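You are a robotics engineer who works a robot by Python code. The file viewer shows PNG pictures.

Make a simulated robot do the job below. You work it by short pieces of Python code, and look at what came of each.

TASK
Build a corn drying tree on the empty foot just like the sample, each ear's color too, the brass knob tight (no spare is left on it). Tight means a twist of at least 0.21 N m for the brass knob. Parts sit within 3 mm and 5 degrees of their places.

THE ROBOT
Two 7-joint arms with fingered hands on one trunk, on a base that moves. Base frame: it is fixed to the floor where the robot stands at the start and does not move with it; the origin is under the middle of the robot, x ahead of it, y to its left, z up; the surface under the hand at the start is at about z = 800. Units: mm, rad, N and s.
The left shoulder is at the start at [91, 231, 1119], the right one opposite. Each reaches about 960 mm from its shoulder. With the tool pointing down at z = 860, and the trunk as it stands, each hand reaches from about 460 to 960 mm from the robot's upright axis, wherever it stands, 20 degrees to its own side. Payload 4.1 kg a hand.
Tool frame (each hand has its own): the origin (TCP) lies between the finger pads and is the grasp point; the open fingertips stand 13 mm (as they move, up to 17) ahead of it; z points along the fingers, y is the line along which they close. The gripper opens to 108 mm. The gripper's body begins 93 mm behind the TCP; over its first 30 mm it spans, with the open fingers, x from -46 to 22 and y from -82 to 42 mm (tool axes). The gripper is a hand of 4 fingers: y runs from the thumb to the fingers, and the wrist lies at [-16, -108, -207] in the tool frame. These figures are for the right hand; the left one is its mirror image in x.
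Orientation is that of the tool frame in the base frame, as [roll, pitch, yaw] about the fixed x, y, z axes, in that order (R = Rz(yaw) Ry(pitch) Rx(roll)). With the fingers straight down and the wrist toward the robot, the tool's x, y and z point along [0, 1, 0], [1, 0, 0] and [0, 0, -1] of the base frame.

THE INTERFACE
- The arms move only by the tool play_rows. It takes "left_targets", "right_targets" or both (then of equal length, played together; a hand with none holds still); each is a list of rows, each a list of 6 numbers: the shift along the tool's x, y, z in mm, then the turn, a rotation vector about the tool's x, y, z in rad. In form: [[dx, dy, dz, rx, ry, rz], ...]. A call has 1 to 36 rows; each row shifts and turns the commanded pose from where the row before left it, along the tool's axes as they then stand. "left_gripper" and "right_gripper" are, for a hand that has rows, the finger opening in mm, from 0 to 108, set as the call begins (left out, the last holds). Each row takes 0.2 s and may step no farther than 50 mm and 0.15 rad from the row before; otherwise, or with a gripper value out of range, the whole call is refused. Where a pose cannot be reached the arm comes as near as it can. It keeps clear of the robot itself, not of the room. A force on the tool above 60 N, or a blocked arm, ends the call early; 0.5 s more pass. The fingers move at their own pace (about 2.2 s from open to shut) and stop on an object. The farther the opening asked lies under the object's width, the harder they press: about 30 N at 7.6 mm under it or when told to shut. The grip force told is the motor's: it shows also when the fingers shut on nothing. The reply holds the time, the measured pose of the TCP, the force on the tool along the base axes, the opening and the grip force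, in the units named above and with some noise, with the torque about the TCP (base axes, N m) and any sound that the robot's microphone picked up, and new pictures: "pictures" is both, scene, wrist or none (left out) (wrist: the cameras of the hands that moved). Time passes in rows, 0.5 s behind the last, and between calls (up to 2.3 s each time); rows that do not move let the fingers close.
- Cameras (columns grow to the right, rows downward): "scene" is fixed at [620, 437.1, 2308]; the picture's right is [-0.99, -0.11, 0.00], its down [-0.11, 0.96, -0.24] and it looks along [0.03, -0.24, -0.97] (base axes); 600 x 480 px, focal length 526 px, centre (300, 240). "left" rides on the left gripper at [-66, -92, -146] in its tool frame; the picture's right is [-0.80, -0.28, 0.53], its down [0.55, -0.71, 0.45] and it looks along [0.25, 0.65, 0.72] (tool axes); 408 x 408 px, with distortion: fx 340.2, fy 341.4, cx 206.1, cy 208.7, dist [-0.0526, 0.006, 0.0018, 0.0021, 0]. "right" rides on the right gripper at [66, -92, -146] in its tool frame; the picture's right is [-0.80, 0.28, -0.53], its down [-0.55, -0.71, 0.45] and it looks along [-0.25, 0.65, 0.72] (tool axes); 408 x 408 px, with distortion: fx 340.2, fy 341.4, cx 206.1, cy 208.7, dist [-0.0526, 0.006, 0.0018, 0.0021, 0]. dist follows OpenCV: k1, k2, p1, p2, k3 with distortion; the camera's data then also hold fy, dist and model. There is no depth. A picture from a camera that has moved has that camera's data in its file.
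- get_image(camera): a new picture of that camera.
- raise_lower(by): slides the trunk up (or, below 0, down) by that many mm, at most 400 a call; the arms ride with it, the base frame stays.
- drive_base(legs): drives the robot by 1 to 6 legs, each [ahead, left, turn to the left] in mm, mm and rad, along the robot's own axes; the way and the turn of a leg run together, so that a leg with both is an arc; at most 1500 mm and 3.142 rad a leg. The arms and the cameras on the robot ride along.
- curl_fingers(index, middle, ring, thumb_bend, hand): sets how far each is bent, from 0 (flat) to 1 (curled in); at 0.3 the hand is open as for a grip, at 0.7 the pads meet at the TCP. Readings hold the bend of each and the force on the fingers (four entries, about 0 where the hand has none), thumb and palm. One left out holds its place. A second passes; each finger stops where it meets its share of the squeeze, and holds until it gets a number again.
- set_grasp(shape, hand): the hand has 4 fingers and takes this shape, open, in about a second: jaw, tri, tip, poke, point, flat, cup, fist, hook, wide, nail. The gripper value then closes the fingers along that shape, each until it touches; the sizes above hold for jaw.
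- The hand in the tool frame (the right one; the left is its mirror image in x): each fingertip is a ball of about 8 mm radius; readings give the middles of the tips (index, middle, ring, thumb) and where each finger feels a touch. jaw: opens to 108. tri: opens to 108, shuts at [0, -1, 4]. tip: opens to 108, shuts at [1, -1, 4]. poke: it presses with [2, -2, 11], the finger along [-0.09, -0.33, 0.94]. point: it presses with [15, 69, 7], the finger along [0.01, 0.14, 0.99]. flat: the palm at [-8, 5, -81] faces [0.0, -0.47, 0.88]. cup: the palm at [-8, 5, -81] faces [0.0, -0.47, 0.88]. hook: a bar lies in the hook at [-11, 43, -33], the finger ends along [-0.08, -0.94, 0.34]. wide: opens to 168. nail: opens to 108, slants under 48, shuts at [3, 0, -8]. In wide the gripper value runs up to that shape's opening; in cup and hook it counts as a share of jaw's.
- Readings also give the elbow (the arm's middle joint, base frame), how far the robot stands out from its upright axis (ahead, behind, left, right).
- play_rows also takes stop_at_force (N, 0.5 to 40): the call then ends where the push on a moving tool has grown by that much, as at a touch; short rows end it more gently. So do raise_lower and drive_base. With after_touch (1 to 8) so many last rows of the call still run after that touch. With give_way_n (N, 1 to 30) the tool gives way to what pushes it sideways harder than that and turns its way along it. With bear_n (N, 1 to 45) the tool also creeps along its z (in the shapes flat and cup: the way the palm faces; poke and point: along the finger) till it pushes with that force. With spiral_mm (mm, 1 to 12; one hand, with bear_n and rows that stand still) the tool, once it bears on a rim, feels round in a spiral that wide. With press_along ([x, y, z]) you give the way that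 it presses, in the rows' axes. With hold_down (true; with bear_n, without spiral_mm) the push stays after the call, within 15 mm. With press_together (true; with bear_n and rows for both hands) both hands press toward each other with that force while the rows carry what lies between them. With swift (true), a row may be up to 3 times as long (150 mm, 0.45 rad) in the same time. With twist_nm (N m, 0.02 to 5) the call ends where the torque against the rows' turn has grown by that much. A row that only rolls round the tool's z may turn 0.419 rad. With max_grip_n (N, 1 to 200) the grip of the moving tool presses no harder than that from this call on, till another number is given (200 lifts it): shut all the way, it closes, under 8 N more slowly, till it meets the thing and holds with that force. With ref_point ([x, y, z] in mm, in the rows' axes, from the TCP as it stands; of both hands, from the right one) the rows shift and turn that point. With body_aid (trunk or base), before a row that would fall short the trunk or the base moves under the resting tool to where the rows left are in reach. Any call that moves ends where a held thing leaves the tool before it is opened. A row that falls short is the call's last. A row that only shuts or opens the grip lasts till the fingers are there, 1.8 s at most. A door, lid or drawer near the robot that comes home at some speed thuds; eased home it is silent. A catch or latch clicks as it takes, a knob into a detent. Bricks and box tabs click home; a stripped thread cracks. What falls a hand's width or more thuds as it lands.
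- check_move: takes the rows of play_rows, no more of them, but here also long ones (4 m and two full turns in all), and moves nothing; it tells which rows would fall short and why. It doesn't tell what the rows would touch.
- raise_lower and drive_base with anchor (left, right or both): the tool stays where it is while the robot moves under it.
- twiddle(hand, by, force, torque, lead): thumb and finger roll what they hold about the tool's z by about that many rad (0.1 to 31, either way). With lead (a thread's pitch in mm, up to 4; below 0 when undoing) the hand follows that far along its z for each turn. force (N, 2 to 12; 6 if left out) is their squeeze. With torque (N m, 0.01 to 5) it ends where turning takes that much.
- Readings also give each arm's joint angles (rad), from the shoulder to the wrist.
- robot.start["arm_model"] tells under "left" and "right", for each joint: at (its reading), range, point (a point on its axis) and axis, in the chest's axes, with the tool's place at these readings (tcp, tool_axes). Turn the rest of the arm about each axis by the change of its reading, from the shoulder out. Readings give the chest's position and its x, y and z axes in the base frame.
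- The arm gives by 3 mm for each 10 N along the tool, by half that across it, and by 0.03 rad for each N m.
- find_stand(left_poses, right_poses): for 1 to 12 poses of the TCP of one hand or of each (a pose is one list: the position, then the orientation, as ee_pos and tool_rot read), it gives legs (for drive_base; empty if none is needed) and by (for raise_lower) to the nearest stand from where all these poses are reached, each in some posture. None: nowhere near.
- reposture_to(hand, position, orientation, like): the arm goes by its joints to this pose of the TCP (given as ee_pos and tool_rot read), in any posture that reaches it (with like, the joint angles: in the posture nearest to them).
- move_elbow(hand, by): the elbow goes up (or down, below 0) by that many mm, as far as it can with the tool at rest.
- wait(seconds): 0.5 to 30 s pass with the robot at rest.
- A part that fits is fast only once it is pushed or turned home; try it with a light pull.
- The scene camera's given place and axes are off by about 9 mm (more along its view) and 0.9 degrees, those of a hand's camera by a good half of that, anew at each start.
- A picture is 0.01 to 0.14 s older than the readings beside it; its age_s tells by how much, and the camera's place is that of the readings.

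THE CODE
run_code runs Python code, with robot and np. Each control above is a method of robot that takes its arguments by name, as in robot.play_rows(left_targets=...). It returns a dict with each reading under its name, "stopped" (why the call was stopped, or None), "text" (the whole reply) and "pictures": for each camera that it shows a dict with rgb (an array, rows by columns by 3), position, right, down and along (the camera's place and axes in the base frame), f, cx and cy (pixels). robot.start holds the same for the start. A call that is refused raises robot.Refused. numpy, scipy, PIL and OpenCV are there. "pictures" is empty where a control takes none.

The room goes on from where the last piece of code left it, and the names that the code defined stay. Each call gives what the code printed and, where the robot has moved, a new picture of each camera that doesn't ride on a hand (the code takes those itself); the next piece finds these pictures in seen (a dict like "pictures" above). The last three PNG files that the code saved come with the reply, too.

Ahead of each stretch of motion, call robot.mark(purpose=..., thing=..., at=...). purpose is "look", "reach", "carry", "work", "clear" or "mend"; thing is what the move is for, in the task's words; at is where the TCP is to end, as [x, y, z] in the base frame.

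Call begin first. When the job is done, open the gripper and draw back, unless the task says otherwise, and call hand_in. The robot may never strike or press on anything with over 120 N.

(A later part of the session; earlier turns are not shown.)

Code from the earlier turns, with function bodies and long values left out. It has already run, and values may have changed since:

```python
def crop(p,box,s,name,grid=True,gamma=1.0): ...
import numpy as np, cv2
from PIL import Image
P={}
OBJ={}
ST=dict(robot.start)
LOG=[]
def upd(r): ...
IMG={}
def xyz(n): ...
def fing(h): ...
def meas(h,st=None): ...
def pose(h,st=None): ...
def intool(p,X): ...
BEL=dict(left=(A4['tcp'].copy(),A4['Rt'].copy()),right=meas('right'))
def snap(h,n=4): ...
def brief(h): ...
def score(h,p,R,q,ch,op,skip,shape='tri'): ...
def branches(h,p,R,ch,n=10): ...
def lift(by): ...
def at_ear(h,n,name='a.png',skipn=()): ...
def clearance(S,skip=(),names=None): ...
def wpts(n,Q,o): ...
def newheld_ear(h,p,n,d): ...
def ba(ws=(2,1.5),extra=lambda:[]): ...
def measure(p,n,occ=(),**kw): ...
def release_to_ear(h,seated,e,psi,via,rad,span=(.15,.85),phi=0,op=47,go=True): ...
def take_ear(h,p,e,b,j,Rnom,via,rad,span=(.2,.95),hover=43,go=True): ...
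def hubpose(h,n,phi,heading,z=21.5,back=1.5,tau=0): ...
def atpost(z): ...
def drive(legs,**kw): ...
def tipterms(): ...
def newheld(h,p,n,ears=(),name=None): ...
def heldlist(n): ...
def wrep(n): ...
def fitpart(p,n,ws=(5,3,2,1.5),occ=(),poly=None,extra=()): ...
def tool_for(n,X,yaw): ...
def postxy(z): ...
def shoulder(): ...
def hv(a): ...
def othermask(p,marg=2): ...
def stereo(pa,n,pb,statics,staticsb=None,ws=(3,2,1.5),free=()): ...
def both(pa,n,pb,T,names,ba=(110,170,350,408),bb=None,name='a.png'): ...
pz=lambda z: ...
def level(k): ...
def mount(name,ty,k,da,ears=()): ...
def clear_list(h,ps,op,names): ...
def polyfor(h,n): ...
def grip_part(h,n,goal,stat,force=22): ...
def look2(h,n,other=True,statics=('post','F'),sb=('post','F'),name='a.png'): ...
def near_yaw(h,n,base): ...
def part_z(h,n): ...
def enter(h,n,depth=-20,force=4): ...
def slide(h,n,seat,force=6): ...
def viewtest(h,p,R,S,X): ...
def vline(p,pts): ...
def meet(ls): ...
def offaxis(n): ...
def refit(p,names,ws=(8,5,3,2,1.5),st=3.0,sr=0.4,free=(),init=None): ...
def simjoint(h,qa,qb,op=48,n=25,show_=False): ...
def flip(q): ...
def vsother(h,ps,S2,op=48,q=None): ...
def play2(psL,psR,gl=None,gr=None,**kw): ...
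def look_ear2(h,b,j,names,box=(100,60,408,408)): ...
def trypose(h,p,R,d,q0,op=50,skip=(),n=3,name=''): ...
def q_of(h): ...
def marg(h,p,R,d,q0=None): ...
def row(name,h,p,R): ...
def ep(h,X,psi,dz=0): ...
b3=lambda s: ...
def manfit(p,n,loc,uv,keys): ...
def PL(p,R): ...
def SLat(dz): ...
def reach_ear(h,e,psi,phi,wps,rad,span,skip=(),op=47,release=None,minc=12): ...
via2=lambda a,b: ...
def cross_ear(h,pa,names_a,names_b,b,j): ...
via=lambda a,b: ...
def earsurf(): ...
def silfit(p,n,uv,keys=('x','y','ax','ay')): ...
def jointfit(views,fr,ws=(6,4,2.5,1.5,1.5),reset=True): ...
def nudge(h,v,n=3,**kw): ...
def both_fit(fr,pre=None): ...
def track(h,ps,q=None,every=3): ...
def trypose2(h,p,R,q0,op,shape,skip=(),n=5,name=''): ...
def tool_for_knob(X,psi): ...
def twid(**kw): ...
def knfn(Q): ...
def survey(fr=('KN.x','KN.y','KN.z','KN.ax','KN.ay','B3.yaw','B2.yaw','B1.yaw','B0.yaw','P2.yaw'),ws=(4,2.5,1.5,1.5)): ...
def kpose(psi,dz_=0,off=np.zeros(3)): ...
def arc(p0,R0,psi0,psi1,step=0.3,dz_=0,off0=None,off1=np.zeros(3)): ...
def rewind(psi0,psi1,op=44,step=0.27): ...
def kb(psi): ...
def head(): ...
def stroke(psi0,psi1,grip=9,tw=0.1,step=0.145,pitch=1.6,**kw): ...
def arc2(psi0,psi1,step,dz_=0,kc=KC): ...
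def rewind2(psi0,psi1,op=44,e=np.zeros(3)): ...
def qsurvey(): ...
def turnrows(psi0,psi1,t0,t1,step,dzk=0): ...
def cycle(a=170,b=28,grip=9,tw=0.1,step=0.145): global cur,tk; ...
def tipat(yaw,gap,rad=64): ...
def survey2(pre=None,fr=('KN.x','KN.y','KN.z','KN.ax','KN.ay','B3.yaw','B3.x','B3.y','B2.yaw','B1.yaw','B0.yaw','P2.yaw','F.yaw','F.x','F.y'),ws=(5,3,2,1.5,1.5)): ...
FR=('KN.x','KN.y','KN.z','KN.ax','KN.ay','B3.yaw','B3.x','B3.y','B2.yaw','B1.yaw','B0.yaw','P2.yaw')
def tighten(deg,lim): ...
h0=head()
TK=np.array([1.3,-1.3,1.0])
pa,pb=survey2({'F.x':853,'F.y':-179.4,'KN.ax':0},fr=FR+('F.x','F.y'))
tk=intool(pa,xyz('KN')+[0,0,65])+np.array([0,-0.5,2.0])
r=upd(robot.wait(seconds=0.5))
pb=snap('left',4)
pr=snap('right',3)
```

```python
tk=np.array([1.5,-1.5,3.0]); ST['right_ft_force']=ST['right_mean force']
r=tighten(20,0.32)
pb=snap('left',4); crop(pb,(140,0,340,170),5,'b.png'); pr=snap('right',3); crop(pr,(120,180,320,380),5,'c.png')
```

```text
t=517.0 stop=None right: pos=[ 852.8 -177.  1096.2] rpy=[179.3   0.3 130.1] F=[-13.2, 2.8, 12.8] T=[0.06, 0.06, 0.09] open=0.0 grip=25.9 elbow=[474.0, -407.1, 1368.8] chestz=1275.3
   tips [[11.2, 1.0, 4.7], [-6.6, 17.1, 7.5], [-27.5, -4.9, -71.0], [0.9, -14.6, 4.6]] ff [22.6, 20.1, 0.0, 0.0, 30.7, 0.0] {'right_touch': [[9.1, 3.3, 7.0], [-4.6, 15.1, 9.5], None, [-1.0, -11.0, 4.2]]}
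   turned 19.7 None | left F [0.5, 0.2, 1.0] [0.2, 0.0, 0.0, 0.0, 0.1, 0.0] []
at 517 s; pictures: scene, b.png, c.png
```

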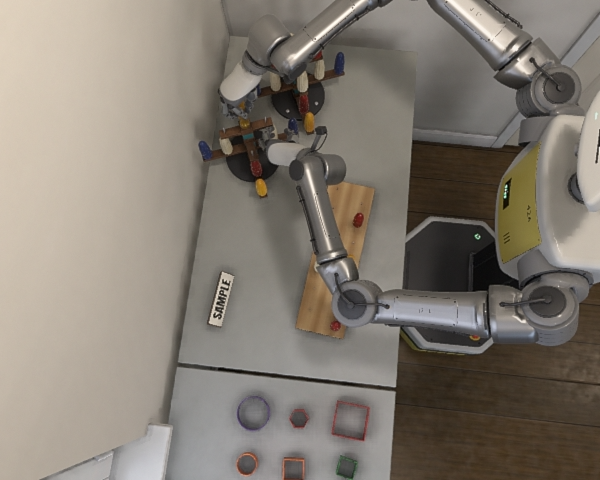

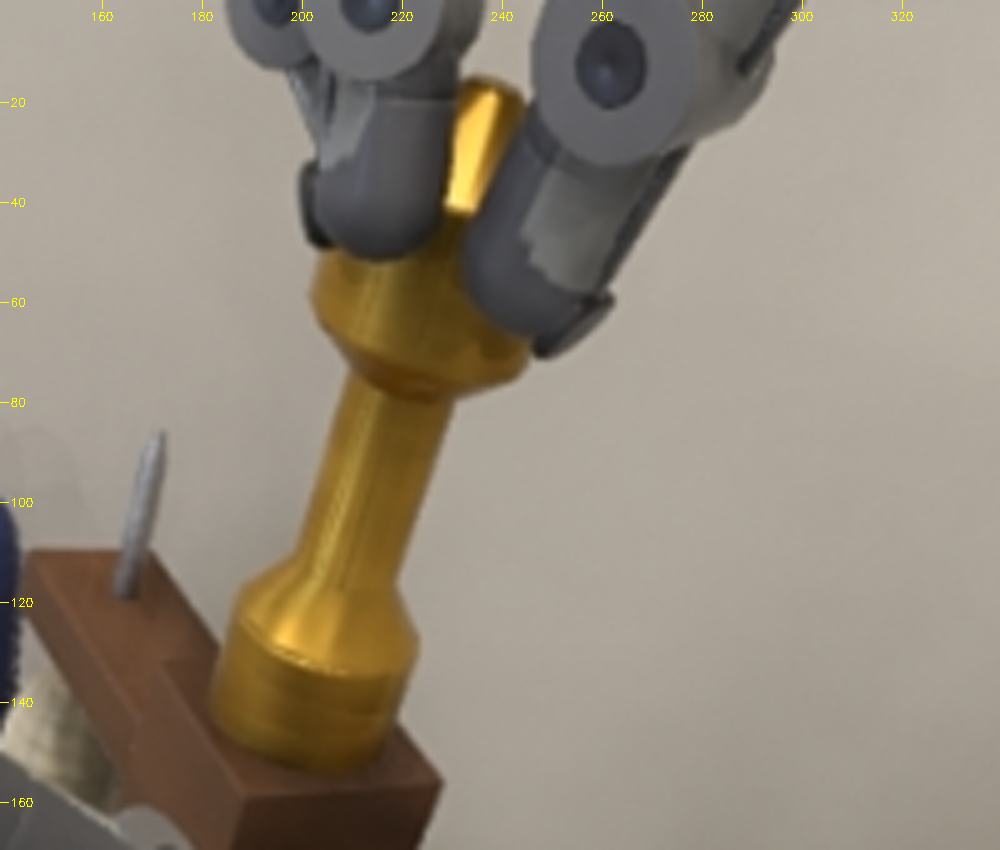

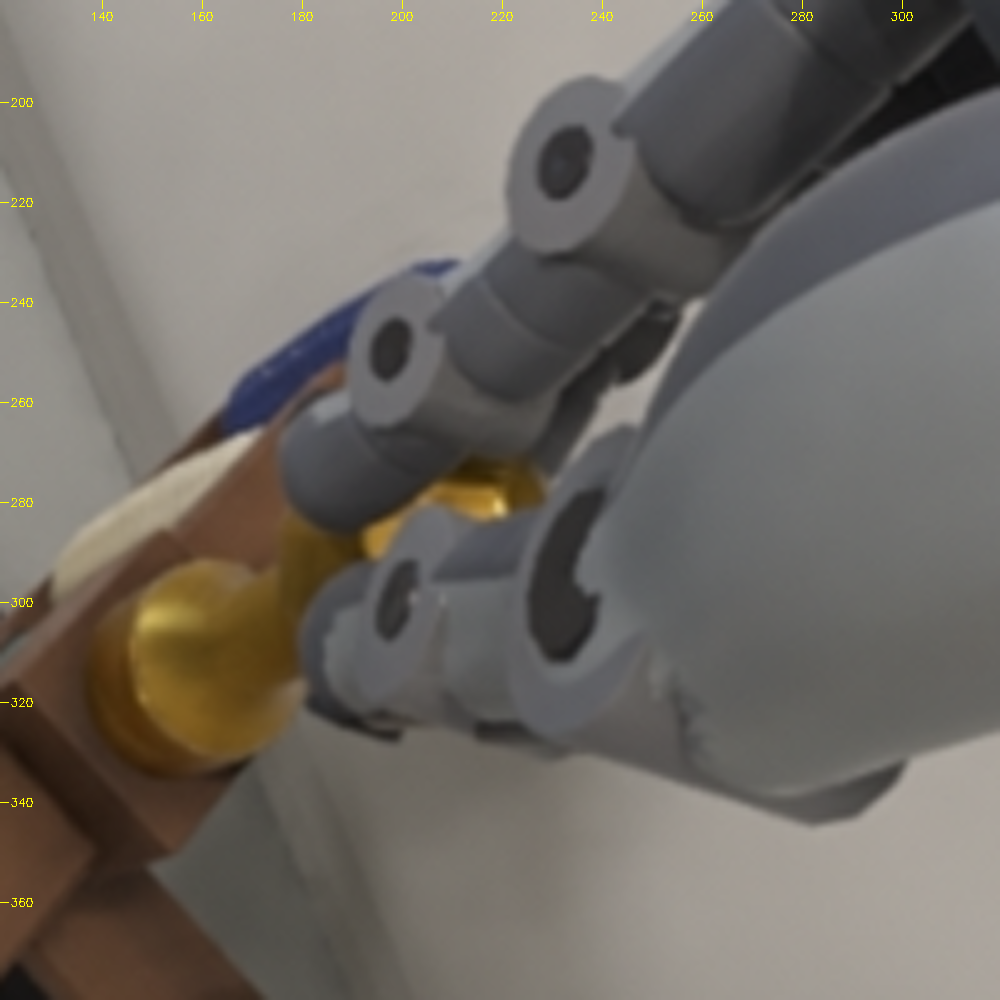

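```python
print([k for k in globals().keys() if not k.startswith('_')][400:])
fing('right'); fing('left'); 
try: print(brief('right'))
except Exception as e: print(e)
pa=snap('right'); pb=snap('left')
Image.fromarray(np.hstack([cv2.resize(pa['rgb'],None,fx=2,fy=2,interpolation=cv2.INTER_CUBIC),cv2.resize(pb['rgb'],None,fx=2,fy=2,interpolation=cv2.INTER_CUBIC)]).astype(np.uint8)).save('v.png')
print(ST.keys())
```

```text
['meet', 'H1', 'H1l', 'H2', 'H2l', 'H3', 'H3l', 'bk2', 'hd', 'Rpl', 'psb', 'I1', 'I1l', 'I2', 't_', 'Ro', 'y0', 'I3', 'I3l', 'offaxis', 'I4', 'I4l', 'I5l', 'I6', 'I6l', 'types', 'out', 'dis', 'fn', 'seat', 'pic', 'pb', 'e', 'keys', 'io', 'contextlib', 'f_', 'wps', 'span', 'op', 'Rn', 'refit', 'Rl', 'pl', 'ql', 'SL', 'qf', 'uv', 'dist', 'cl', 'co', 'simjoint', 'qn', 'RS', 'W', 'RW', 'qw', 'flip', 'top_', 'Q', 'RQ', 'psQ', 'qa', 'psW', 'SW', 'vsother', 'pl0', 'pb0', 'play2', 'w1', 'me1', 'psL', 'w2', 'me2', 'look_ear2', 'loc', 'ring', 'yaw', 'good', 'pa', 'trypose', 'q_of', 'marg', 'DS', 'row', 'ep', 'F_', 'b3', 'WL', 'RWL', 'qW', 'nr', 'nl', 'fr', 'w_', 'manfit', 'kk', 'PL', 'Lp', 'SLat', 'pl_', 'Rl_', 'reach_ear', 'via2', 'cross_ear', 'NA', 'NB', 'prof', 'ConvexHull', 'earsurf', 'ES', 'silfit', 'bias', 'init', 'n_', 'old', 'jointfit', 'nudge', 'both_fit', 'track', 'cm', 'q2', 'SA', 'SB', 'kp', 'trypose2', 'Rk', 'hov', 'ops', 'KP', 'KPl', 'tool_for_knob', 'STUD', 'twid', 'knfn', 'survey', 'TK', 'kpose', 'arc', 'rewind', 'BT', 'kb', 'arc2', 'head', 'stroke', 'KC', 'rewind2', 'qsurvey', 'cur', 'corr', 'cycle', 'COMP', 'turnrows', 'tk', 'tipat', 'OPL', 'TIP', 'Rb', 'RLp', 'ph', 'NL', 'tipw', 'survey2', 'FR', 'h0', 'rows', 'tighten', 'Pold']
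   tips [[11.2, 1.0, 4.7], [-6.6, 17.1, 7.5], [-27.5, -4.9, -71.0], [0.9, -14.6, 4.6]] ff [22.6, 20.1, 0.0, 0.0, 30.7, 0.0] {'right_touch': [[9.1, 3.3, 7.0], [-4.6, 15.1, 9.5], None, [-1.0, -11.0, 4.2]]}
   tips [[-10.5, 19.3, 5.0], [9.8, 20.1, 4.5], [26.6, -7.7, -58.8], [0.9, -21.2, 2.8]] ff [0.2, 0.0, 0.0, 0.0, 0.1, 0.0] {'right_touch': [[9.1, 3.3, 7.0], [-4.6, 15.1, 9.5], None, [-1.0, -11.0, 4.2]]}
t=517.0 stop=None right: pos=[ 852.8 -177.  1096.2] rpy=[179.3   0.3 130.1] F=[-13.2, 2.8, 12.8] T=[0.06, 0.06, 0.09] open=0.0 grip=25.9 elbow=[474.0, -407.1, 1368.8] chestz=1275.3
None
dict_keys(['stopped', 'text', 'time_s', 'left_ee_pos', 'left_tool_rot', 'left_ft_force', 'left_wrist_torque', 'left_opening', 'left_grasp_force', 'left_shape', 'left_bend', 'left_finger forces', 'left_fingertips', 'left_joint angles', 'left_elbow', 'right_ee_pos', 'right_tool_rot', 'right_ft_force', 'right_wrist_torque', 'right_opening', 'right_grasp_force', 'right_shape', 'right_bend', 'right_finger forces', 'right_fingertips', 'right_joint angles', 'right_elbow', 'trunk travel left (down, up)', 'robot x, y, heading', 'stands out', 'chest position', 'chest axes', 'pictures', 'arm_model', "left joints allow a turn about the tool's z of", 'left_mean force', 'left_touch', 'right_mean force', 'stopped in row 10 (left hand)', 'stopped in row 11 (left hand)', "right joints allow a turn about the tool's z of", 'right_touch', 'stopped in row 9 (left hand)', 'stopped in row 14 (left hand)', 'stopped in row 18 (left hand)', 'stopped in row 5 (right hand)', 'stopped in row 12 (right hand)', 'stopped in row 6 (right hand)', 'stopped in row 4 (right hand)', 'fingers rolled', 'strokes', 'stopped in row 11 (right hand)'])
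at 517 s; pictures: v.png
```

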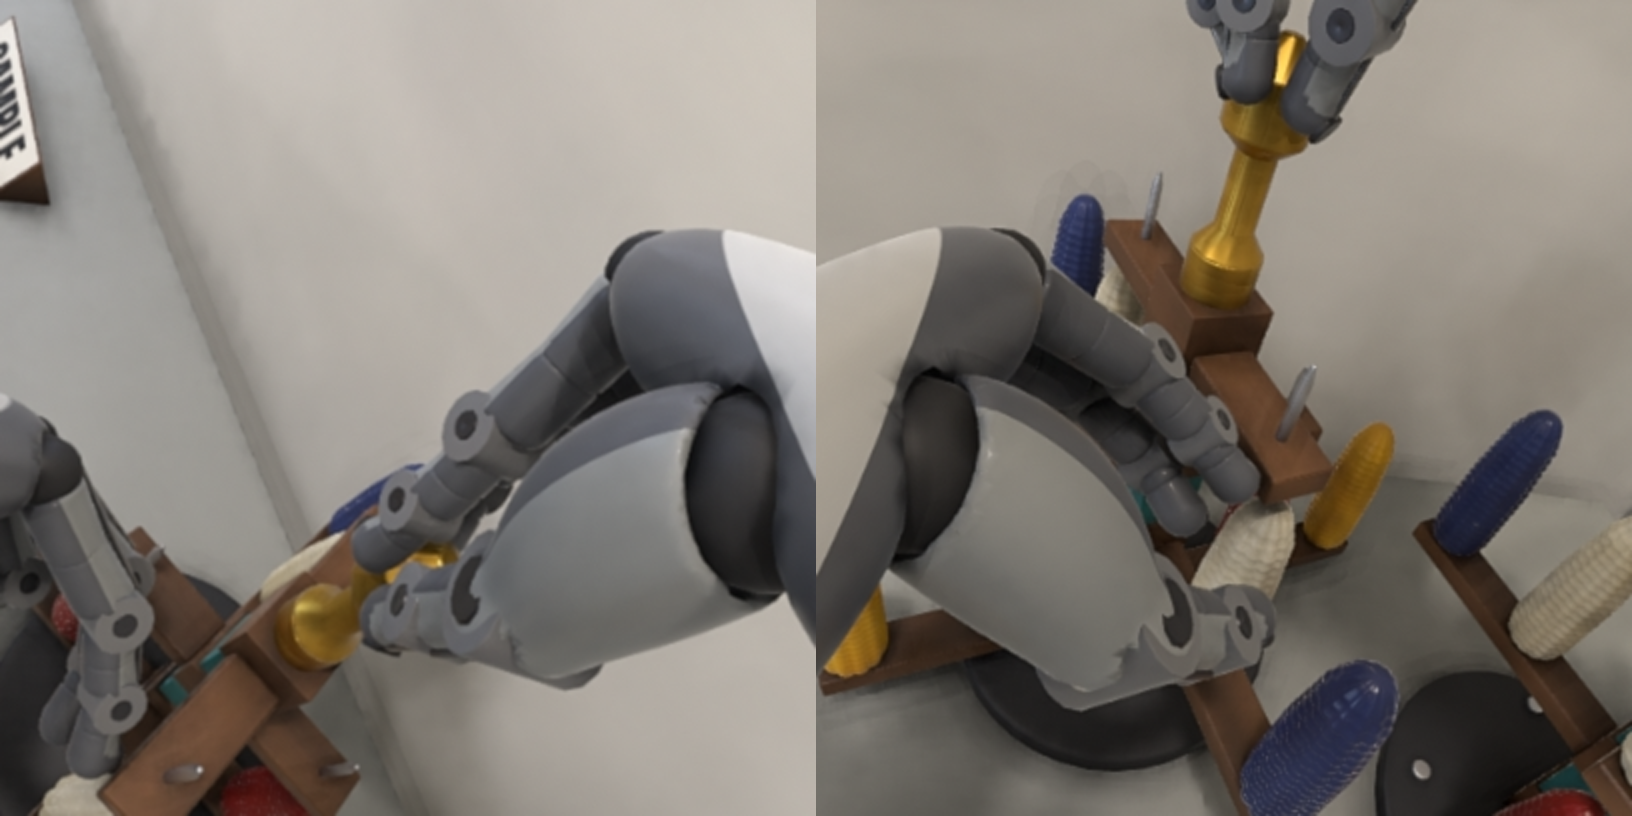

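```python
crop(pb,(170,0,290,170),6,'a.png')
print(OBJ['KN'])
print({k:v for k,v in P.items() if k.startswith('KN') or k.startswith('k')})
print(len(IMG), list(IMG.keys())[-12:] if isinstance(IMG,dict) else type(IMG))
print(ST['text'][:3000])
```

```text
{'t': 'knob', 'fn': <function knfn at 0x7fdeb392f100>}
{'knob.x': np.float64(604.2180681054904), 'knob.y': np.float64(-495.9629113114695), 'knob.z0': np.float64(-8.664913289239478e-05), 'knob.r0': np.float64(12.130095145758368), 'knob.z1': np.float64(14.513822778573022), 'knob.r1': np.float64(12.524499430875684), 'knob.z2': np.float64(23.25368572959657), 'knob.r2': np.float64(6.879476257478502), 'knob.z3': np.float64(49.17327005684542), 'knob.r3': np.float64(6.256727221454009), 'knob.z4': np.float64(55.417562610909215), 'knob.r4': np.float64(12.989150763757312), 'knob.z5': np.float64(73.11927278354507), 'knob.r5': np.float64(13.072875652389822), 'knob.z6': np.float64(82.42594028308585), 'knob.r6': np.float64(3.7061451218396977), 'knob.z7': np.float64(84.27189922576167), 'knob.r7': np.float64(0.7253452445140695), 'KN.x': np.float64(-0.608496220679462), 'KN.y': np.float64(0.07984255667220909), 'KN.z': np.float64(0.6917869374413577), 'KN.ax': np.float64(-0.049135769559928266), 'KN.ay': np.float64(-0.9693737403281225)}
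186 ['i174', 'i175', 'i176', 'i177', 'i178', 'i179', 'i180', 'i181', 'i182', 'i183', 'i184', 'i185']
time_s: 517.0
left_ee_pos: [765.0, -178.0, 995.8]
left_tool_rot: [-3.141, 0.871, 1.774]
left_ft_force: [0.5, 0.2, 1.0]
left_wrist_torque: [-0.01, -0.01, 0.02]
left_opening: 24.6
left_grasp_force: 0.0
left_shape: tri
left_bend: [0.61, 0.61, 0.95, 0.6]
left_finger forces: [0.2, 0.0, 0.0, 0.0, 0.1, 0.0]
left_fingertips: [[-10.5, 19.3, 5.0], [9.8, 20.1, 4.5], [26.6, -7.7, -58.8], [0.9, -21.2, 2.8]]
left_joint angles: [1.159, 0.257, -1.061, 1.351, -2.721, 0.859, -1.183]
left_elbow: [523.6, 286.7, 1141.1]
right_ee_pos: [852.8, -177.0, 1096.2]
right_tool_rot: [3.13, 0.006, 2.27]
right_ft_force: [-13.2, 2.8, 12.8]
right_wrist_torque: [0.06, 0.06, 0.09]
right_opening: 0.0
right_grasp_force: 25.9
right_shape: tri
right_bend: [0.7, 0.61, 1.0, 0.7]
right_finger forces: [22.6, 20.1, 0.0, 0.0, 30.7, 0.0]
right_fingertips: [[11.2, 1.0, 4.7], [-6.6, 17.1, 7.5], [-27.5, -4.9, -71.0], [0.9, -14.6, 4.6]]
right_touch: [[9.1, 3.3, 7.0], [-4.6, 15.1, 9.5], -, [-1.0, -11.0, 4.2]]
right_joint angles: [1.587, 1.044, -1.607, 1.513, 1.756, -0.681, 0.066]
right_elbow: [474.0, -407.1, 1368.8]
right joints allow a turn about the tool's z of: [2.618, -1.047]
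trunk travel left (down, up): [-783.0, 157.0]
robot x, y, heading: [75.0, 50.6, 0.006]
stands out: [833.0, 289.0, 318.0, 541.0]
chest position: [79.4, 50.8, 1275.3]
chest axes: [[1.0, 0.0016, -0.0012], [-0.0016, 1.0, 0.0005], [0.0012, -0.0005, 1.0]]
at 517 s; pictures: a.png
```

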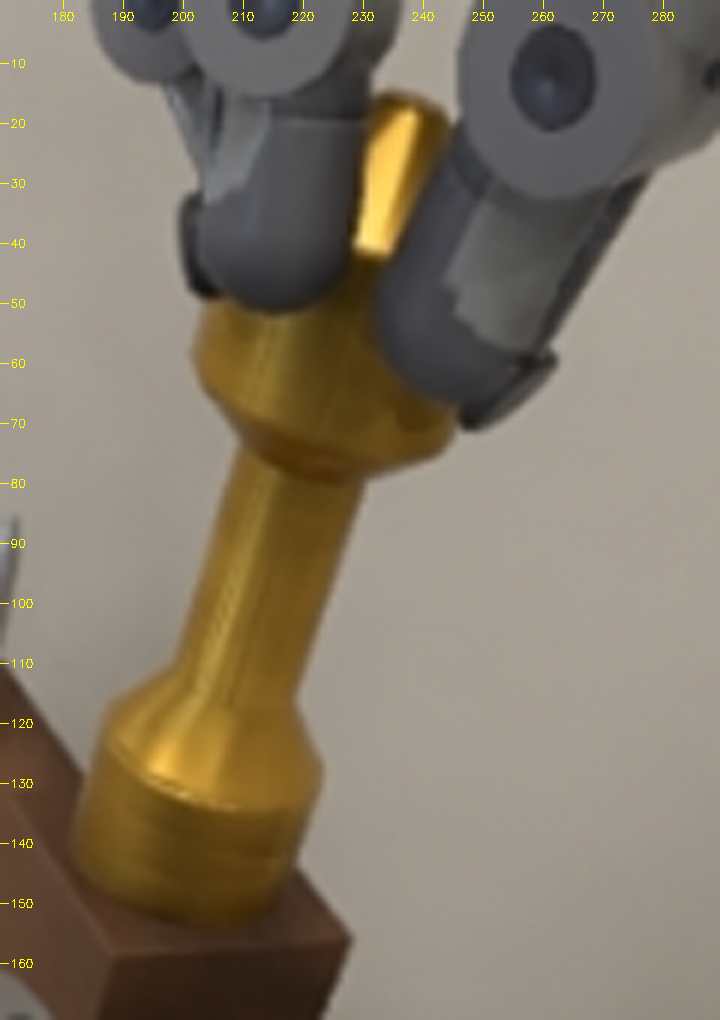

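```python
print(type(LOG),len(LOG), type(LOG[-1]))
for r in LOG[-32:]:
    try:
        print('t=%.1f'%r['time_s'], r.get('right_shape'), 'pos',r['right_ee_pos'],'hd %.1f'%np.degrees(r['right_tool_rot'][2]),'F',r['right_ft_force'],'T',r['right_wrist_torque'],'op',r['right_opening'],'g',r['right_grasp_force'],'stop',str(r.get('stopped'))[:40])
        print('      bend',r['right_bend'],'ff',r['right_finger forces'],'tips',[r['right_fingertips'][i] for i in (0,1,3)],'touch',r.get('right_touch'))
    except Exception as e: print('err',e, str(r)[:200])
print(pose('right'), meas('right'))
```

```text
8.4, 1092.6] hd 169.9 F [-0.6, 0.5, -0.7] T [-0.01, -0.01, -0.03] op 41.5 g 0.1 stop None
      bend [0.52, 0.93, 0.95, 0.55] ff [0.0, 0.1, 0.0, 0.0, 0.1, 0.0] tips [[-1.0, 30.1, 4.2], [-9.1, -4.4, -51.2], [-2.7, -29.9, 3.8]] touch None
t=425.7 tip pos [853.7, -177.5, 1092.8] hd 28.1 F [7.3, 1.0, 0.1] T [0.03, -0.06, 0.05] op 20.1 g 9.1 stop None
      bend [0.61, 1.0, 1.0, 0.62] ff [11.7, 0.1, 0.1, 0.1, 8.6, 0.0] tips [[1.2, 19.3, 5.3], [-9.6, -3.3, -63.7], [-0.5, -19.9, 2.7]] touch [[0.2, 14.9, 4.9], None, None, [-1.2, -14.8, 3.4]]
t=431.0 tip pos [853.6, -177.3, 1092.4] hd 169.7 F [0.8, -0.1, 0.1] T [0.01, -0.05, 0.03] op 45.6 g 0.1 stop None
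      bend [0.53, 0.93, 0.95, 0.53] ff [0.0, 0.1, 0.0, 0.1, 0.0, 0.0] tips [[-0.1, 30.5, 4.0], [-10.3, -4.3, -51.1], [-3.0, -30.4, 3.0]] touch None
t=437.5 tip pos [853.4, -179.5, 1093.4] hd 27.9 F [0.0, -1.0, -0.8] T [0.03, -0.01, 0.0] op 20.6 g 9.2 stop None
      bend [0.62, 1.0, 1.0, 0.61] ff [8.0, 0.0, 0.1, 0.0, 7.9, 0.0] tips [[1.3, 17.2, 5.5], [-8.7, -3.1, -62.9], [-1.0, -21.1, 3.5]] touch [[-0.3, 11.8, 4.2], None, None, [-0.5, -14.1, 2.6]]
t=441.7 tip pos [850.0, -178.9, 1091.7] hd 170.0 F [-0.7, -0.5, 0.1] T [0.0, 0.0, 0.01] op 43.3 g 0.0 stop None
      bend [0.53, 0.93, 0.95, 0.54] ff [0.0, 0.0, 0.0, 0.1, 0.0, 0.1] tips [[0.1, 28.5, 5.4], [-9.7, -4.5, -51.2], [-3.5, -31.0, 2.7]] touch None
t=447.8 tip pos [858.1, -178.6, 1092.1] hd 27.5 F [-3.6, -1.6, -0.4] T [-0.06, -0.04, -0.02] op 20.4 g 9.4 stop None
      bend [0.62, 1.0, 1.0, 0.6] ff [7.7, 0.1, 0.1, 0.1, 7.3, 0.0] tips [[0.9, 16.7, 5.1], [-8.9, -2.9, -62.7], [-0.8, -21.5, 3.2]] touch [[-0.8, 11.6, 5.0], None, None, [-2.7, -16.0, 2.8]]
t=451.9 tip pos [854.0, -177.2, 1093.1] hd 169.9 F [-0.2, -1.3, 0.1] T [0.01, 0.03, -0.01] op 44.5 g 0.0 stop None
      bend [0.53, 0.93, 0.95, 0.53] ff [0.0, 0.0, 0.0, 0.1, 0.1, 0.1] tips [[-0.2, 29.4, 3.8], [-9.8, -3.8, -51.2], [-3.2, -30.4, 3.1]] touch None
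t=458.0 tip pos [853.7, -181.3, 1092.2] hd 27.6 F [-2.9, 1.5, -0.3] T [0.01, 0.0, 0.04] op 21.5 g 8.8 stop None
      bend [0.63, 1.0, 1.0, 0.6] ff [6.4, 0.0, 0.0, 0.0, 8.8, 0.0] tips [[1.1, 16.1, 3.7], [-9.0, -1.8, -63.6], [-1.1, -22.1, 3.0]] touch [[0.4, 10.2, 3.9], None, None, [-0.3, -15.8, 3.2]]
t=462.1 tip pos [851.9, -178.2, 1091.7] hd 170.1 F [-0.5, 0.3, -0.1] T [-0.02, 0.01, -0.01] op 43.5 g 0.0 stop None
      bend [0.53, 0.93, 0.95, 0.53] ff [0.0, 0.0, 0.0, 0.1, 0.0, 0.1] tips [[-0.6, 29.2, 4.4], [-8.7, -3.7, -50.7], [-2.6, -29.7, 2.8]] touch None
t=468.1 tip pos [855.2, -180.7, 1090.4] hd 27.9 F [1.2, 0.6, 0.6] T [0.07, 0.03, 0.06] op 22.3 g 9.4 stop None
      bend [0.63, 1.0, 1.0, 0.6] ff [9.0, 0.1, 0.0, 0.1, 8.8, 0.1] tips [[0.2, 16.1, 3.3], [-7.9, -3.1, -64.0], [-1.1, -22.0, 3.1]] touch [[0.2, 12.1, 3.9], None, None, [-1.2, -16.4, 3.1]]
t=472.2 tip pos [853.0, -179.0, 1088.9] hd 170.2 F [-0.5, -1.1, 0.2] T [0.0, -0.03, 0.01] op 43.3 g 0.1 stop None
      bend [0.53, 0.93, 0.95, 0.54] ff [0.0, 0.1, 0.0, 0.0, 0.0, 0.0] tips [[-0.3, 30.8, 4.9], [-10.2, -4.7, -50.9], [-3.2, -30.3, 3.3]] touch None
t=476.3 tip pos [853.0, -178.9, 1089.3] hd 122.8 F [1.4, 2.9, -0.4] T [0.02, 0.05, 0.02] op 21.9 g 9.3 stop stopped in row 11 (right hand): the torq
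      bend [0.61, 1.0, 1.0, 0.61] ff [10.3, 0.0, 0.0, 0.1, 7.4, 0.0] tips [[-0.2, 18.8, 4.5], [-8.6, -3.5, -62.5], [-0.5, -20.2, 2.7]] touch [[-0.1, 14.3, 5.6], None, None, [-0.8, -13.9, 2.7]]
t=479.8 tip pos [852.9, -179.0, 1089.3] hd 122.8 F [2.1, 2.3, 0.3] T [0.0, 0.01, 0.08] op 22.0 g 8.8 stop None
      bend [0.61, 1.0, 1.0, 0.61] ff [10.4, 0.0, 0.0, 0.0, 7.5, 0.0] tips [[-0.2, 18.8, 4.5], [-8.6, -3.5, -62.5], [-0.5, -20.2, 2.7]] touch [[0.9, 13.1, 5.6], None, None, [-1.4, -14.3, 2.9]]
t=481.9 tip pos [852.9, -178.9, 1089.3] hd 123.0 F [2.6, 2.0, -0.3] T [0.01, 0.04, 0.01] op 22.0 g 8.6 stop None
      bend [0.61, 1.0, 1.0, 0.61] ff [10.3, 0.1, 0.0, 0.0, 7.3, 0.0] tips [[-0.2, 18.8, 4.5], [-8.6, -3.5, -62.5], [-0.5, -20.2, 2.7]] touch [[-0.1, 14.4, 5.2], None, None, [-1.1, -14.9, 2.5]]
t=482.8 tip pos [852.9, -178.9, 1089.3] hd 123.0 F [2.5, 2.6, 0.0] T [-0.02, 0.0, 0.06] op 21.7 g 8.8 stop None
      bend [0.61, 1.0, 1.0, 0.61] ff [10.2, 0.1, 0.0, 0.0, 7.3, 0.1] tips [[-0.2, 18.8, 4.5], [-8.6, -3.5, -62.5], [-0.5, -20.2, 2.7]] touch [[0.1, 14.3, 5.0], None, None, [-0.5, -14.2, 2.9]]
t=484.5 tip pos [853.3, -180.7, 1101.1] hd 122.7 F [-0.2, 1.1, 1.6] T [0.0, -0.01, -0.02] op 20.6 g 24.4 stop stopped in row 4 (right hand): the held 
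      bend [0.75, 0.94, 0.96, 0.55] ff [1.2, 0.0, 0.1, 0.0, 0.1, 0.0] tips [[5.1, -11.7, -2.9], [-10.2, -3.7, -52.3], [-2.4, -35.8, 2.8]] touch [[2.5, -5.5, 3.0], None, None, None]
t=490.4 tip pos [851.7, -175.3, 1105.4] hd 31.1 F [-7.4, 5.8, 8.2] T [0.11, 0.03, 0.06] op 0.0 g 24.7 stop None
      bend [0.73, 0.93, 0.95, 0.7] ff [19.2, 0.0, 0.0, 0.0, 0.0, 0.1] tips [[3.3, -7.8, -0.2], [-9.3, -3.5, -51.3], [-0.9, -17.0, 5.9]] touch [[3.0, -9.3, 6.3], None, None, None]
t=492.7 tip pos [853.7, -178.9, 1122.9] hd 30.7 F [-0.6, -0.4, 0.7] T [0.01, -0.02, 0.0] op 0.0 g 25.0 stop None
      bend [0.68, 0.93, 0.97, 0.7] ff [0.0, 0.0, 0.0, 0.1, 0.0, 0.0] tips [[1.6, 5.1, 5.0], [-9.7, -1.6, -50.7], [0.5, -9.7, 5.2]] touch None
t=493.6 tri pos [853.6, -178.9, 1122.8] hd 30.7 F [-0.3, 0.0, -0.3] T [-0.01, -0.05, 0.01] op 102.2 g 0.1 stop None
      bend [0.33, 0.36, 0.95, 0.31] ff [0.1, 0.1, 0.0, 0.0, 0.0, 0.0] tips [[7.6, 54.0, 6.1], [-10.4, 55.3, 4.1], [-6.3, -58.0, 2.0]] touch None
t=497.5 tri pos [855.1, -177.7, 1088.2] hd 159.9 F [0.2, -0.2, -0.4] T [-0.05, 0.02, 0.0] op 45.0 g 0.1 stop None
      bend [0.53, 0.53, 0.95, 0.54] ff [0.0, 0.0, 0.1, 0.0, 0.1, 0.1] tips [[9.2, 30.1, 4.1], [-10.7, 29.9, 3.6], [-2.9, -31.5, 3.2]] touch None
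t=500.0 tri pos [855.5, -177.8, 1087.8] hd 159.7 F [1.0, 1.4, 0.6] T [0.03, -0.05, -0.05] op 19.5 g 16.1 stop None
      bend [0.64, 0.65, 1.0, 0.61] ff [8.2, 4.3, 0.0, 0.1, 11.9, 0.0] tips [[10.5, 15.3, 4.7], [-9.3, 15.7, 3.2], [-1.7, -18.7, 1.9]] touch [[7.9, 10.6, 4.3], [-7.7, 10.9, 5.9], None, [1.0, -13.8, 2.2]]
t=504.1 tri pos [855.4, -177.2, 1087.7] hd 125.3 F [-2.7, 3.1, 0.5] T [0.02, 0.01, 0.14] op 18.9 g 16.1 stop None
      bend [0.65, 0.64, 1.0, 0.6] ff [12.6, 5.5, 0.0, 0.1, 12.4, 0.1] tips [[10.0, 14.2, 4.0], [-8.6, 15.6, 3.5], [-1.7, -18.7, 1.9]] touch [[8.1, 10.6, 3.8], [-7.7, 12.2, 5.5], None, [0.2, -14.1, 2.4]]
t=507.6 tri pos [854.9, -174.4, 1089.6] hd 80.3 F [3.1, 8.9, -0.1] T [-0.02, -0.07, 0.18] op 19.3 g 15.9 stop None
      bend [0.7, 0.62, 1.0, 0.61] ff [9.3, 9.5, 0.0, 0.0, 9.5, 0.0] tips [[8.2, 9.8, 3.1], [-8.8, 17.9, 4.8], [-0.1, -17.5, 1.8]] touch [[4.7, 7.3, 3.2], [-9.2, 13.7, 5.0], None, [-2.3, -12.4, 2.5]]
t=512.5 tri pos [853.4, -181.5, 1087.4] hd 149.7 F [0.6, 0.0, 0.4] T [0.01, -0.02, 0.0] op 43.9 g 0.0 stop None
      bend [0.54, 0.54, 0.95, 0.55] ff [0.0, 0.0, 0.0, 0.1, 0.0, 0.0] tips [[9.1, 29.1, 4.3], [-10.3, 29.8, 4.3], [-3.2, -29.6, 2.8]] touch None
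t=514.6 tri pos [856.0, -178.3, 1093.1] hd 149.7 F [3.4, 2.2, 6.1] T [0.02, 0.01, -0.07] op 0.0 g 0.1 stop None
      bend [0.59, 0.6, 0.95, 0.7] ff [0.0, 0.0, 0.0, 0.0, 0.1, 0.1] tips [[12.5, 17.3, 6.7], [-10.4, 17.8, 8.2], [-1.3, -21.5, 7.4]] touch None
t=515.1 tri pos [856.2, -178.0, 1093.0] hd 149.7 F [4.0, 1.8, 6.1] T [0.06, 0.02, 0.03] op 0.0 g 26.1 stop None
      bend [0.58, 0.6, 0.95, 0.7] ff [0.0, 0.1, 0.1, 0.0, 0.0, 0.0] tips [[13.1, 15.4, 6.8], [-9.2, 18.6, 8.0], [-1.6, -21.7, 6.3]] touch None
t=517.0 tri pos [852.8, -177.0, 1096.2] hd 130.1 F [-13.2, 2.8, 12.8] T [0.06, 0.06, 0.09] op 0.0 g 25.9 stop None
      bend [0.7, 0.61, 1.0, 0.7] ff [22.6, 20.1, 0.0, 0.0, 30.7, 0.0] tips [[11.2, 1.0, 4.7], [-6.6, 17.1, 7.5], [0.9, -14.6, 4.6]] touch [[9.1, 3.3, 7.0], [-4.6, 15.1, 9.5], None, [-1.0, -11.0, 4.2]]
(array([ 852.28, -177.74, 1095.43]), array([[-0.64,  0.77,  0.01],
       [ 0.77,  0.64,  0.  ],
       [-0.01,  0.01, -1.  ]])) (array([ 852.8, -177. , 1096.2]), array([[-0.64,  0.77,  0.01],
       [ 0.77,  0.64,  0.  ],
       [-0.01,  0.01, -1.  ]]))
at 517 s; pictures: none, as the robot has not moved
```

```python
ks=list(IMG.keys())[-16:]
print(IMG[ks[0]].keys())
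for k in ks:
    p=IMG[k]; print(k, np.round(p['position'],0), {a:p[a] for a in p if a in('t','time_s','cam','h','name')})
# touch offsets relative to tip centres
D_=[]
for r in LOG:
    for h in ('left','right'):
        t=r.get(h+'_touch'); 
        if t is None or h+'_touch' not in r.get('text',''): continue
        for i in range(4):
            if t[i] is not None:
                D_.append(np.r_[r['time_s'],i,np.array(t[i])-np.array(r[h+'_fingertips'][i]),r[h+'_finger forces'][i if i<3 else 4]])
D_=np.array(D_); o=np.argsort(D_[:,4]); print(len(D_)); print(np.round(D_[o[:15]],1))
```

```text
dict_keys(['position', 'right', 'down', 'along', 'f', 'cx', 'cy', 'fy', 'dist', 'model', 'age_s', 'rgb', 'cam', 'id', 'pos0', 'tcp', 'Rt', '_R', 'op', 'tips', 'shape', 'mask', 'occ', '_f'])
i170 [ 663. -130. 1141.] {'cam': 'left'}
i171 [ 663. -130. 1141.] {'cam': 'left'}
i172 [ 663. -130. 1141.] {'cam': 'left'}
i173 [ 663. -129. 1141.] {'cam': 'left'}
i174 [ 773.  -95. 1234.] {'cam': 'right'}
i175 [ 663. -129. 1141.] {'cam': 'left'}
i176 [ 775.  -94. 1233.] {'cam': 'right'}
i177 [ 749. -228. 1232.] {'cam': 'right'}
i178 [ 664. -127. 1140.] {'cam': 'left'}
i179 [ 662. -130. 1141.] {'cam': 'left'}
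i180 [ 662. -130. 1141.] {'cam': 'left'}
i181 [ 750. -226. 1231.] {'cam': 'right'}
i182 [ 662. -130. 1141.] {'cam': 'left'}
i183 [ 738. -187. 1240.] {'cam': 'right'}
i184 [ 738. -187. 1240.] {'cam': 'right'}
i185 [ 662. -130. 1141.] {'cam': 'left'}
303
[[248.2   3.   -1.    5.7  -1.8  17.9]
 [241.9   3.   -0.6   5.2  -1.7  18.3]
 [414.6   0.    0.7  -5.   -1.4   8.2]
 [252.8   3.   -0.4   5.5  -1.3  19. ]
 [250.1   3.    0.1   5.6  -1.3  18.2]
 [437.5   0.   -1.6  -5.4  -1.3   8. ]
 [ 26.2   3.   -2.2   5.   -1.2  10.1]
 [ 90.7   3.   -0.9   4.4  -1.2  23. ]
 [ 82.8   3.   -0.9   4.1  -1.1  23.2]
 [128.8   3.   -0.2   4.8  -1.1  21.8]
 [325.4   3.    1.3   6.6  -1.1  10.8]
 [180.5   0.   -1.5  -5.6  -1.1   7.2]
 [219.2   1.   -0.1  -3.6  -1.1  10. ]
 [310.4   1.    0.1  -5.   -1.   10.8]
 [ 89.7   3.   -0.2   3.8  -1.   23. ]]
at 517 s; pictures: none, as the robot has not moved
```

```python
ims=[]
for k in ['i172','i173','i175','i178','i179','i180','i182','i185']:
    p=IMG[k]; a=np.asarray(p['rgb'])[0:110,170:290].astype(np.uint8)
    a=cv2.resize(a,None,fx=4,fy=4,interpolation=cv2.INTER_CUBIC).copy(); cv2.putText(a,k,(5,430),0,0.8,(255,255,0),2); ims.append(a)
Image.fromarray(np.vstack([np.hstack(ims[:4]),np.hstack(ims[4:])])).save('a.png')
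ims=[]
for k in ['i174','i176','i177','i181','i183']:
    p=IMG[k]; print(k,p['op'],p['tips'],p['shape']); a=np.asarray(p['rgb'])[200:350,130:280].astype(np.uint8)
    a=cv2.resize(a,None,fx=4,fy=4,interpolation=cv2.INTER_CUBIC).copy(); cv2.putText(a,k,(5,590),0,0.8,(255,255,0),2); ims.append(a)
ims.append(ims[-1]*0)
Image.fromarray(np.vstack([np.hstack(ims[:3]),np.hstack(ims[3:])])).save('b.png')
```

```text
i174 19.3 [[  8.2   9.8   3.1]
 [ -8.8  17.9   4.8]
 [-27.1  -4.2 -71.1]
 [ -0.1 -17.5   1.8]] tri
i176 19.3 [[  8.2   9.8   3.1]
 [ -8.8  17.9   4.8]
 [-27.1  -4.2 -71.1]
 [ -0.1 -17.5   1.8]] tri
i177 43.9 [[  9.1  29.1   4.3]
 [-10.3  29.8   4.3]
 [-26.9  -6.8 -60.5]
 [ -3.2 -29.6   2.8]] tri
i181 0.0 [[ 13.1  15.4   6.8]
 [ -9.2  18.6   8. ]
 [-26.9  -6.8 -60.5]
 [ -1.6 -21.7   6.3]] tri
i183 0.0 [[ 11.2   1.    4.7]
 [ -6.6  17.1   7.5]
 [-27.5  -4.9 -71. ]
 [  0.9 -14.6   4.6]] tri
at 517 s; pictures: a.png, b.png
```

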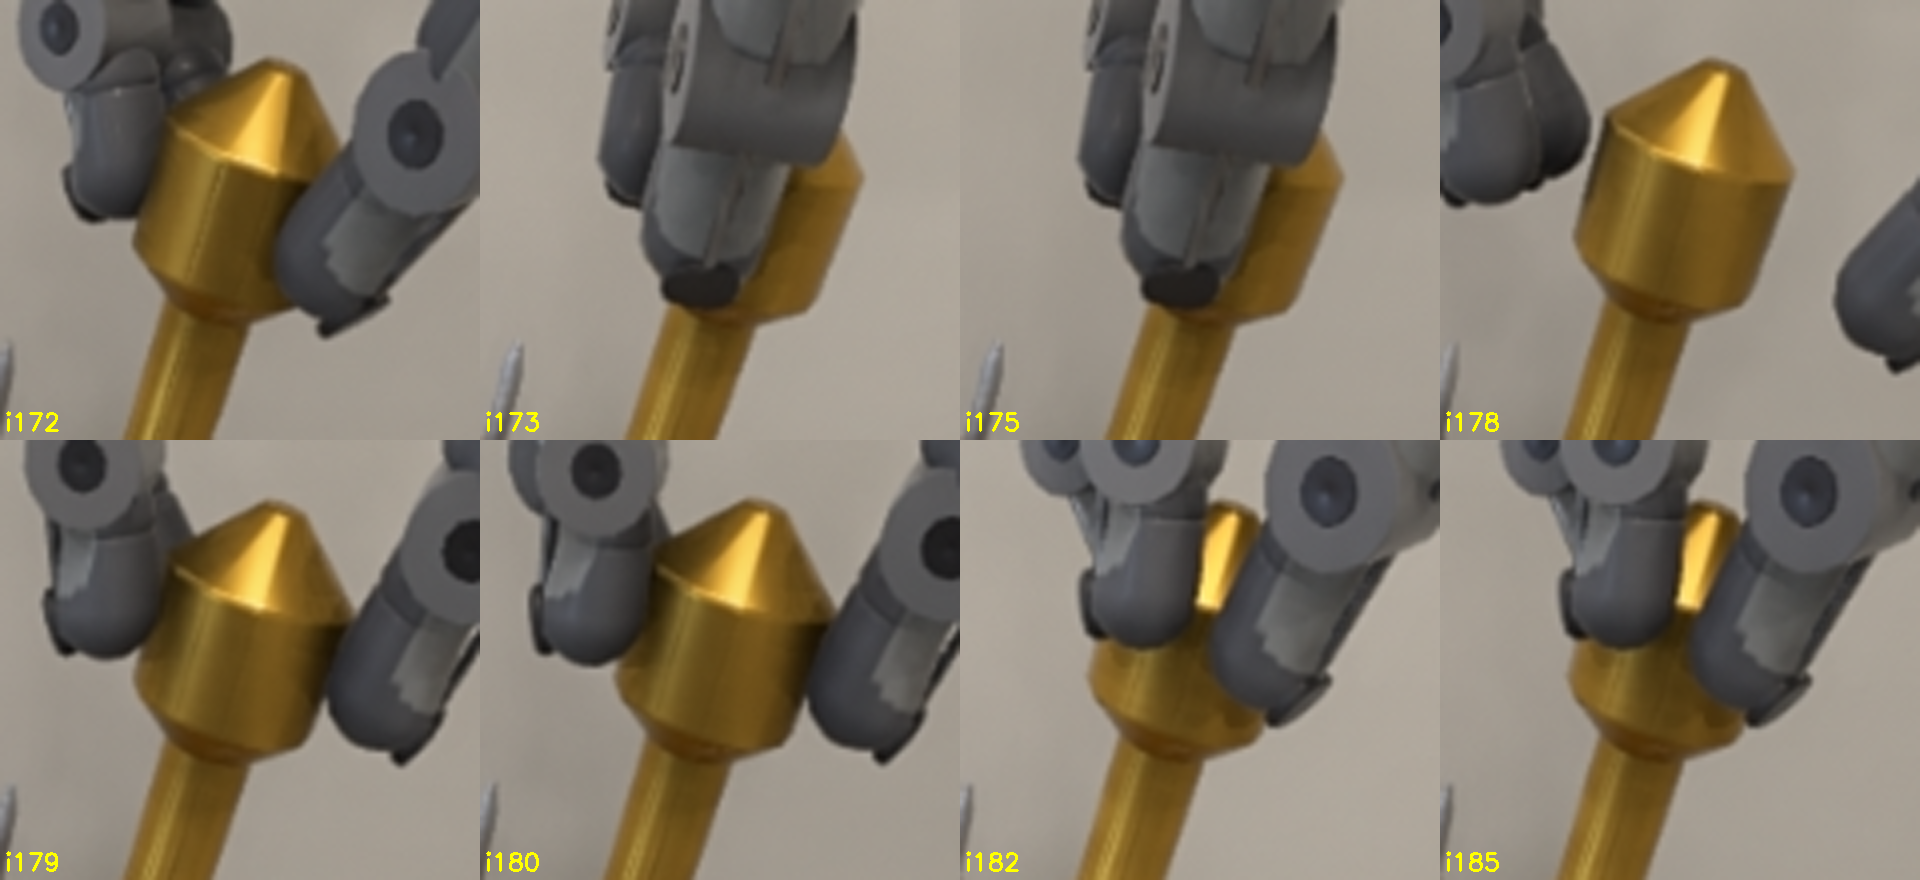

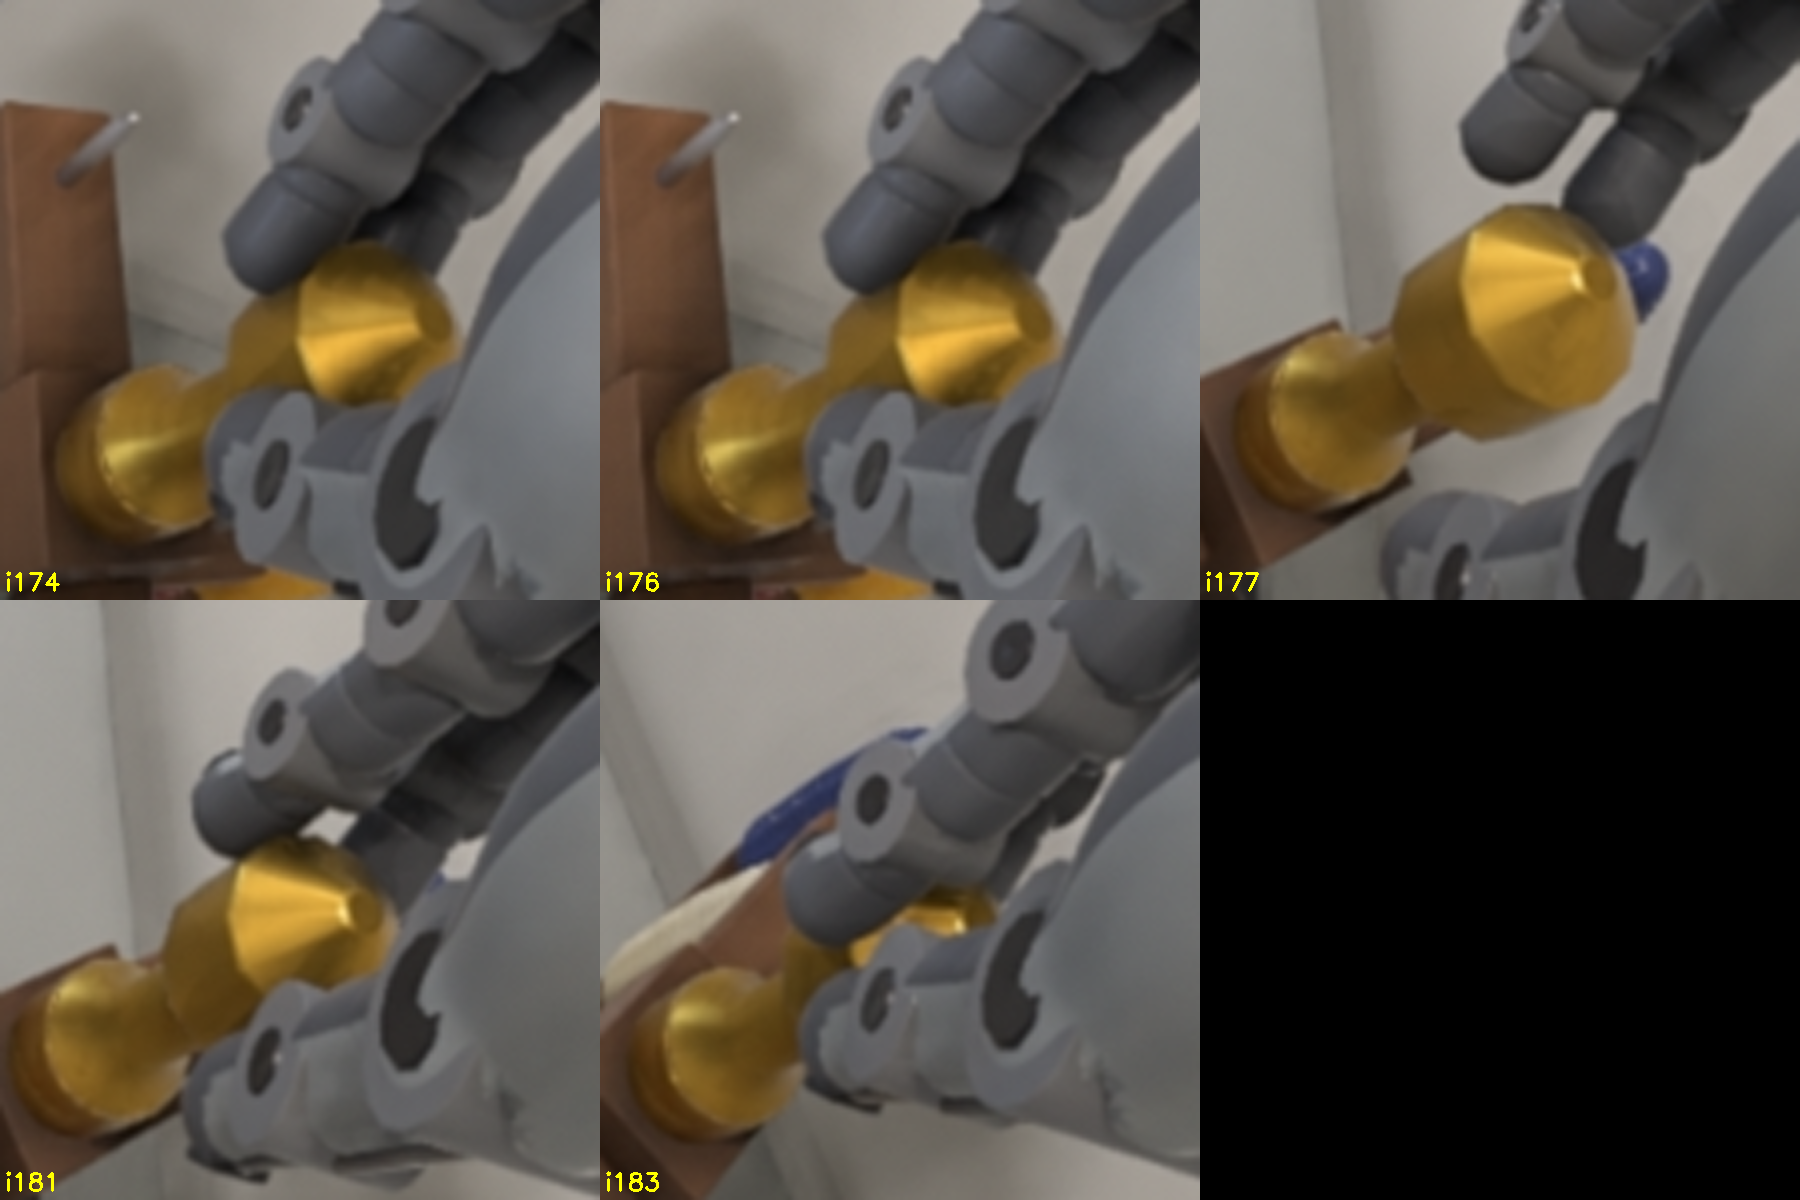

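```python
robot.mark(purpose='mend',thing='brass knob',at=[854,-178,1092])
r=robot.play_rows(right_targets=[[0,0,0,0,0,0]]*4,right_gripper=44); upd(r); brief('right'); fing('right'); brief('left'); fing('left')
pm,Rm_=meas('right'); BEL['right']=(pm+kb(head()),Rm_)
pa,pb=survey2('s_')
crop(pb,(150,0,310,200),4,'a.png'); crop(pa,(100,180,300,408),4,'b.png')
```

```text
t=520.6 stop=None right: pos=[ 852.2 -177.4 1097.5] rpy=[179.3   0.2 130.1] F=[0.2, 0.2, -0.5] T=[0.01, -0.01, 0.0] open=43.9 grip=0.0 elbow=[471.3, -411.2, 1372.2] chestz=1275.3
   tips [[9.2, 30.2, 4.6], [-9.3, 28.8, 5.5], [-27.0, -6.5, -60.8], [-3.5, -30.4, 2.5]] ff [0.0, 0.1, 0.1, 0.1, 0.0, 0.1] {}
t=520.6 stop=None left: pos=[ 766.7 -177.9  995.4] rpy=[-179.9   49.9  101.8] F=[-1.3, 0.3, 0.2] T=[-0.01, 0.0, -0.03] open=25.2 grip=0.0 elbow=[521.6, 287.6, 1143.6] chestz=1275.3
   tips [[-8.9, 19.1, 4.3], [9.8, 20.1, 4.5], [26.6, -7.7, -58.8], [0.9, -21.2, 2.8]] ff [0.0, 0.0, 0.1, 0.0, 0.1, 0.1] {}
Traceback (most recent call last):
  File "code192", line 4, in <module>
    pa,pb=survey2('s_')
          ~~~~~~~^^^^^^
  File "code174", line 6, in survey2
    if pre: P.update(pre)
            ~~~~~~~~^^^^^
ValueError: dictionary update sequence element #0 has length 1; 2 is required
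at 521 s; pictures: scene
```

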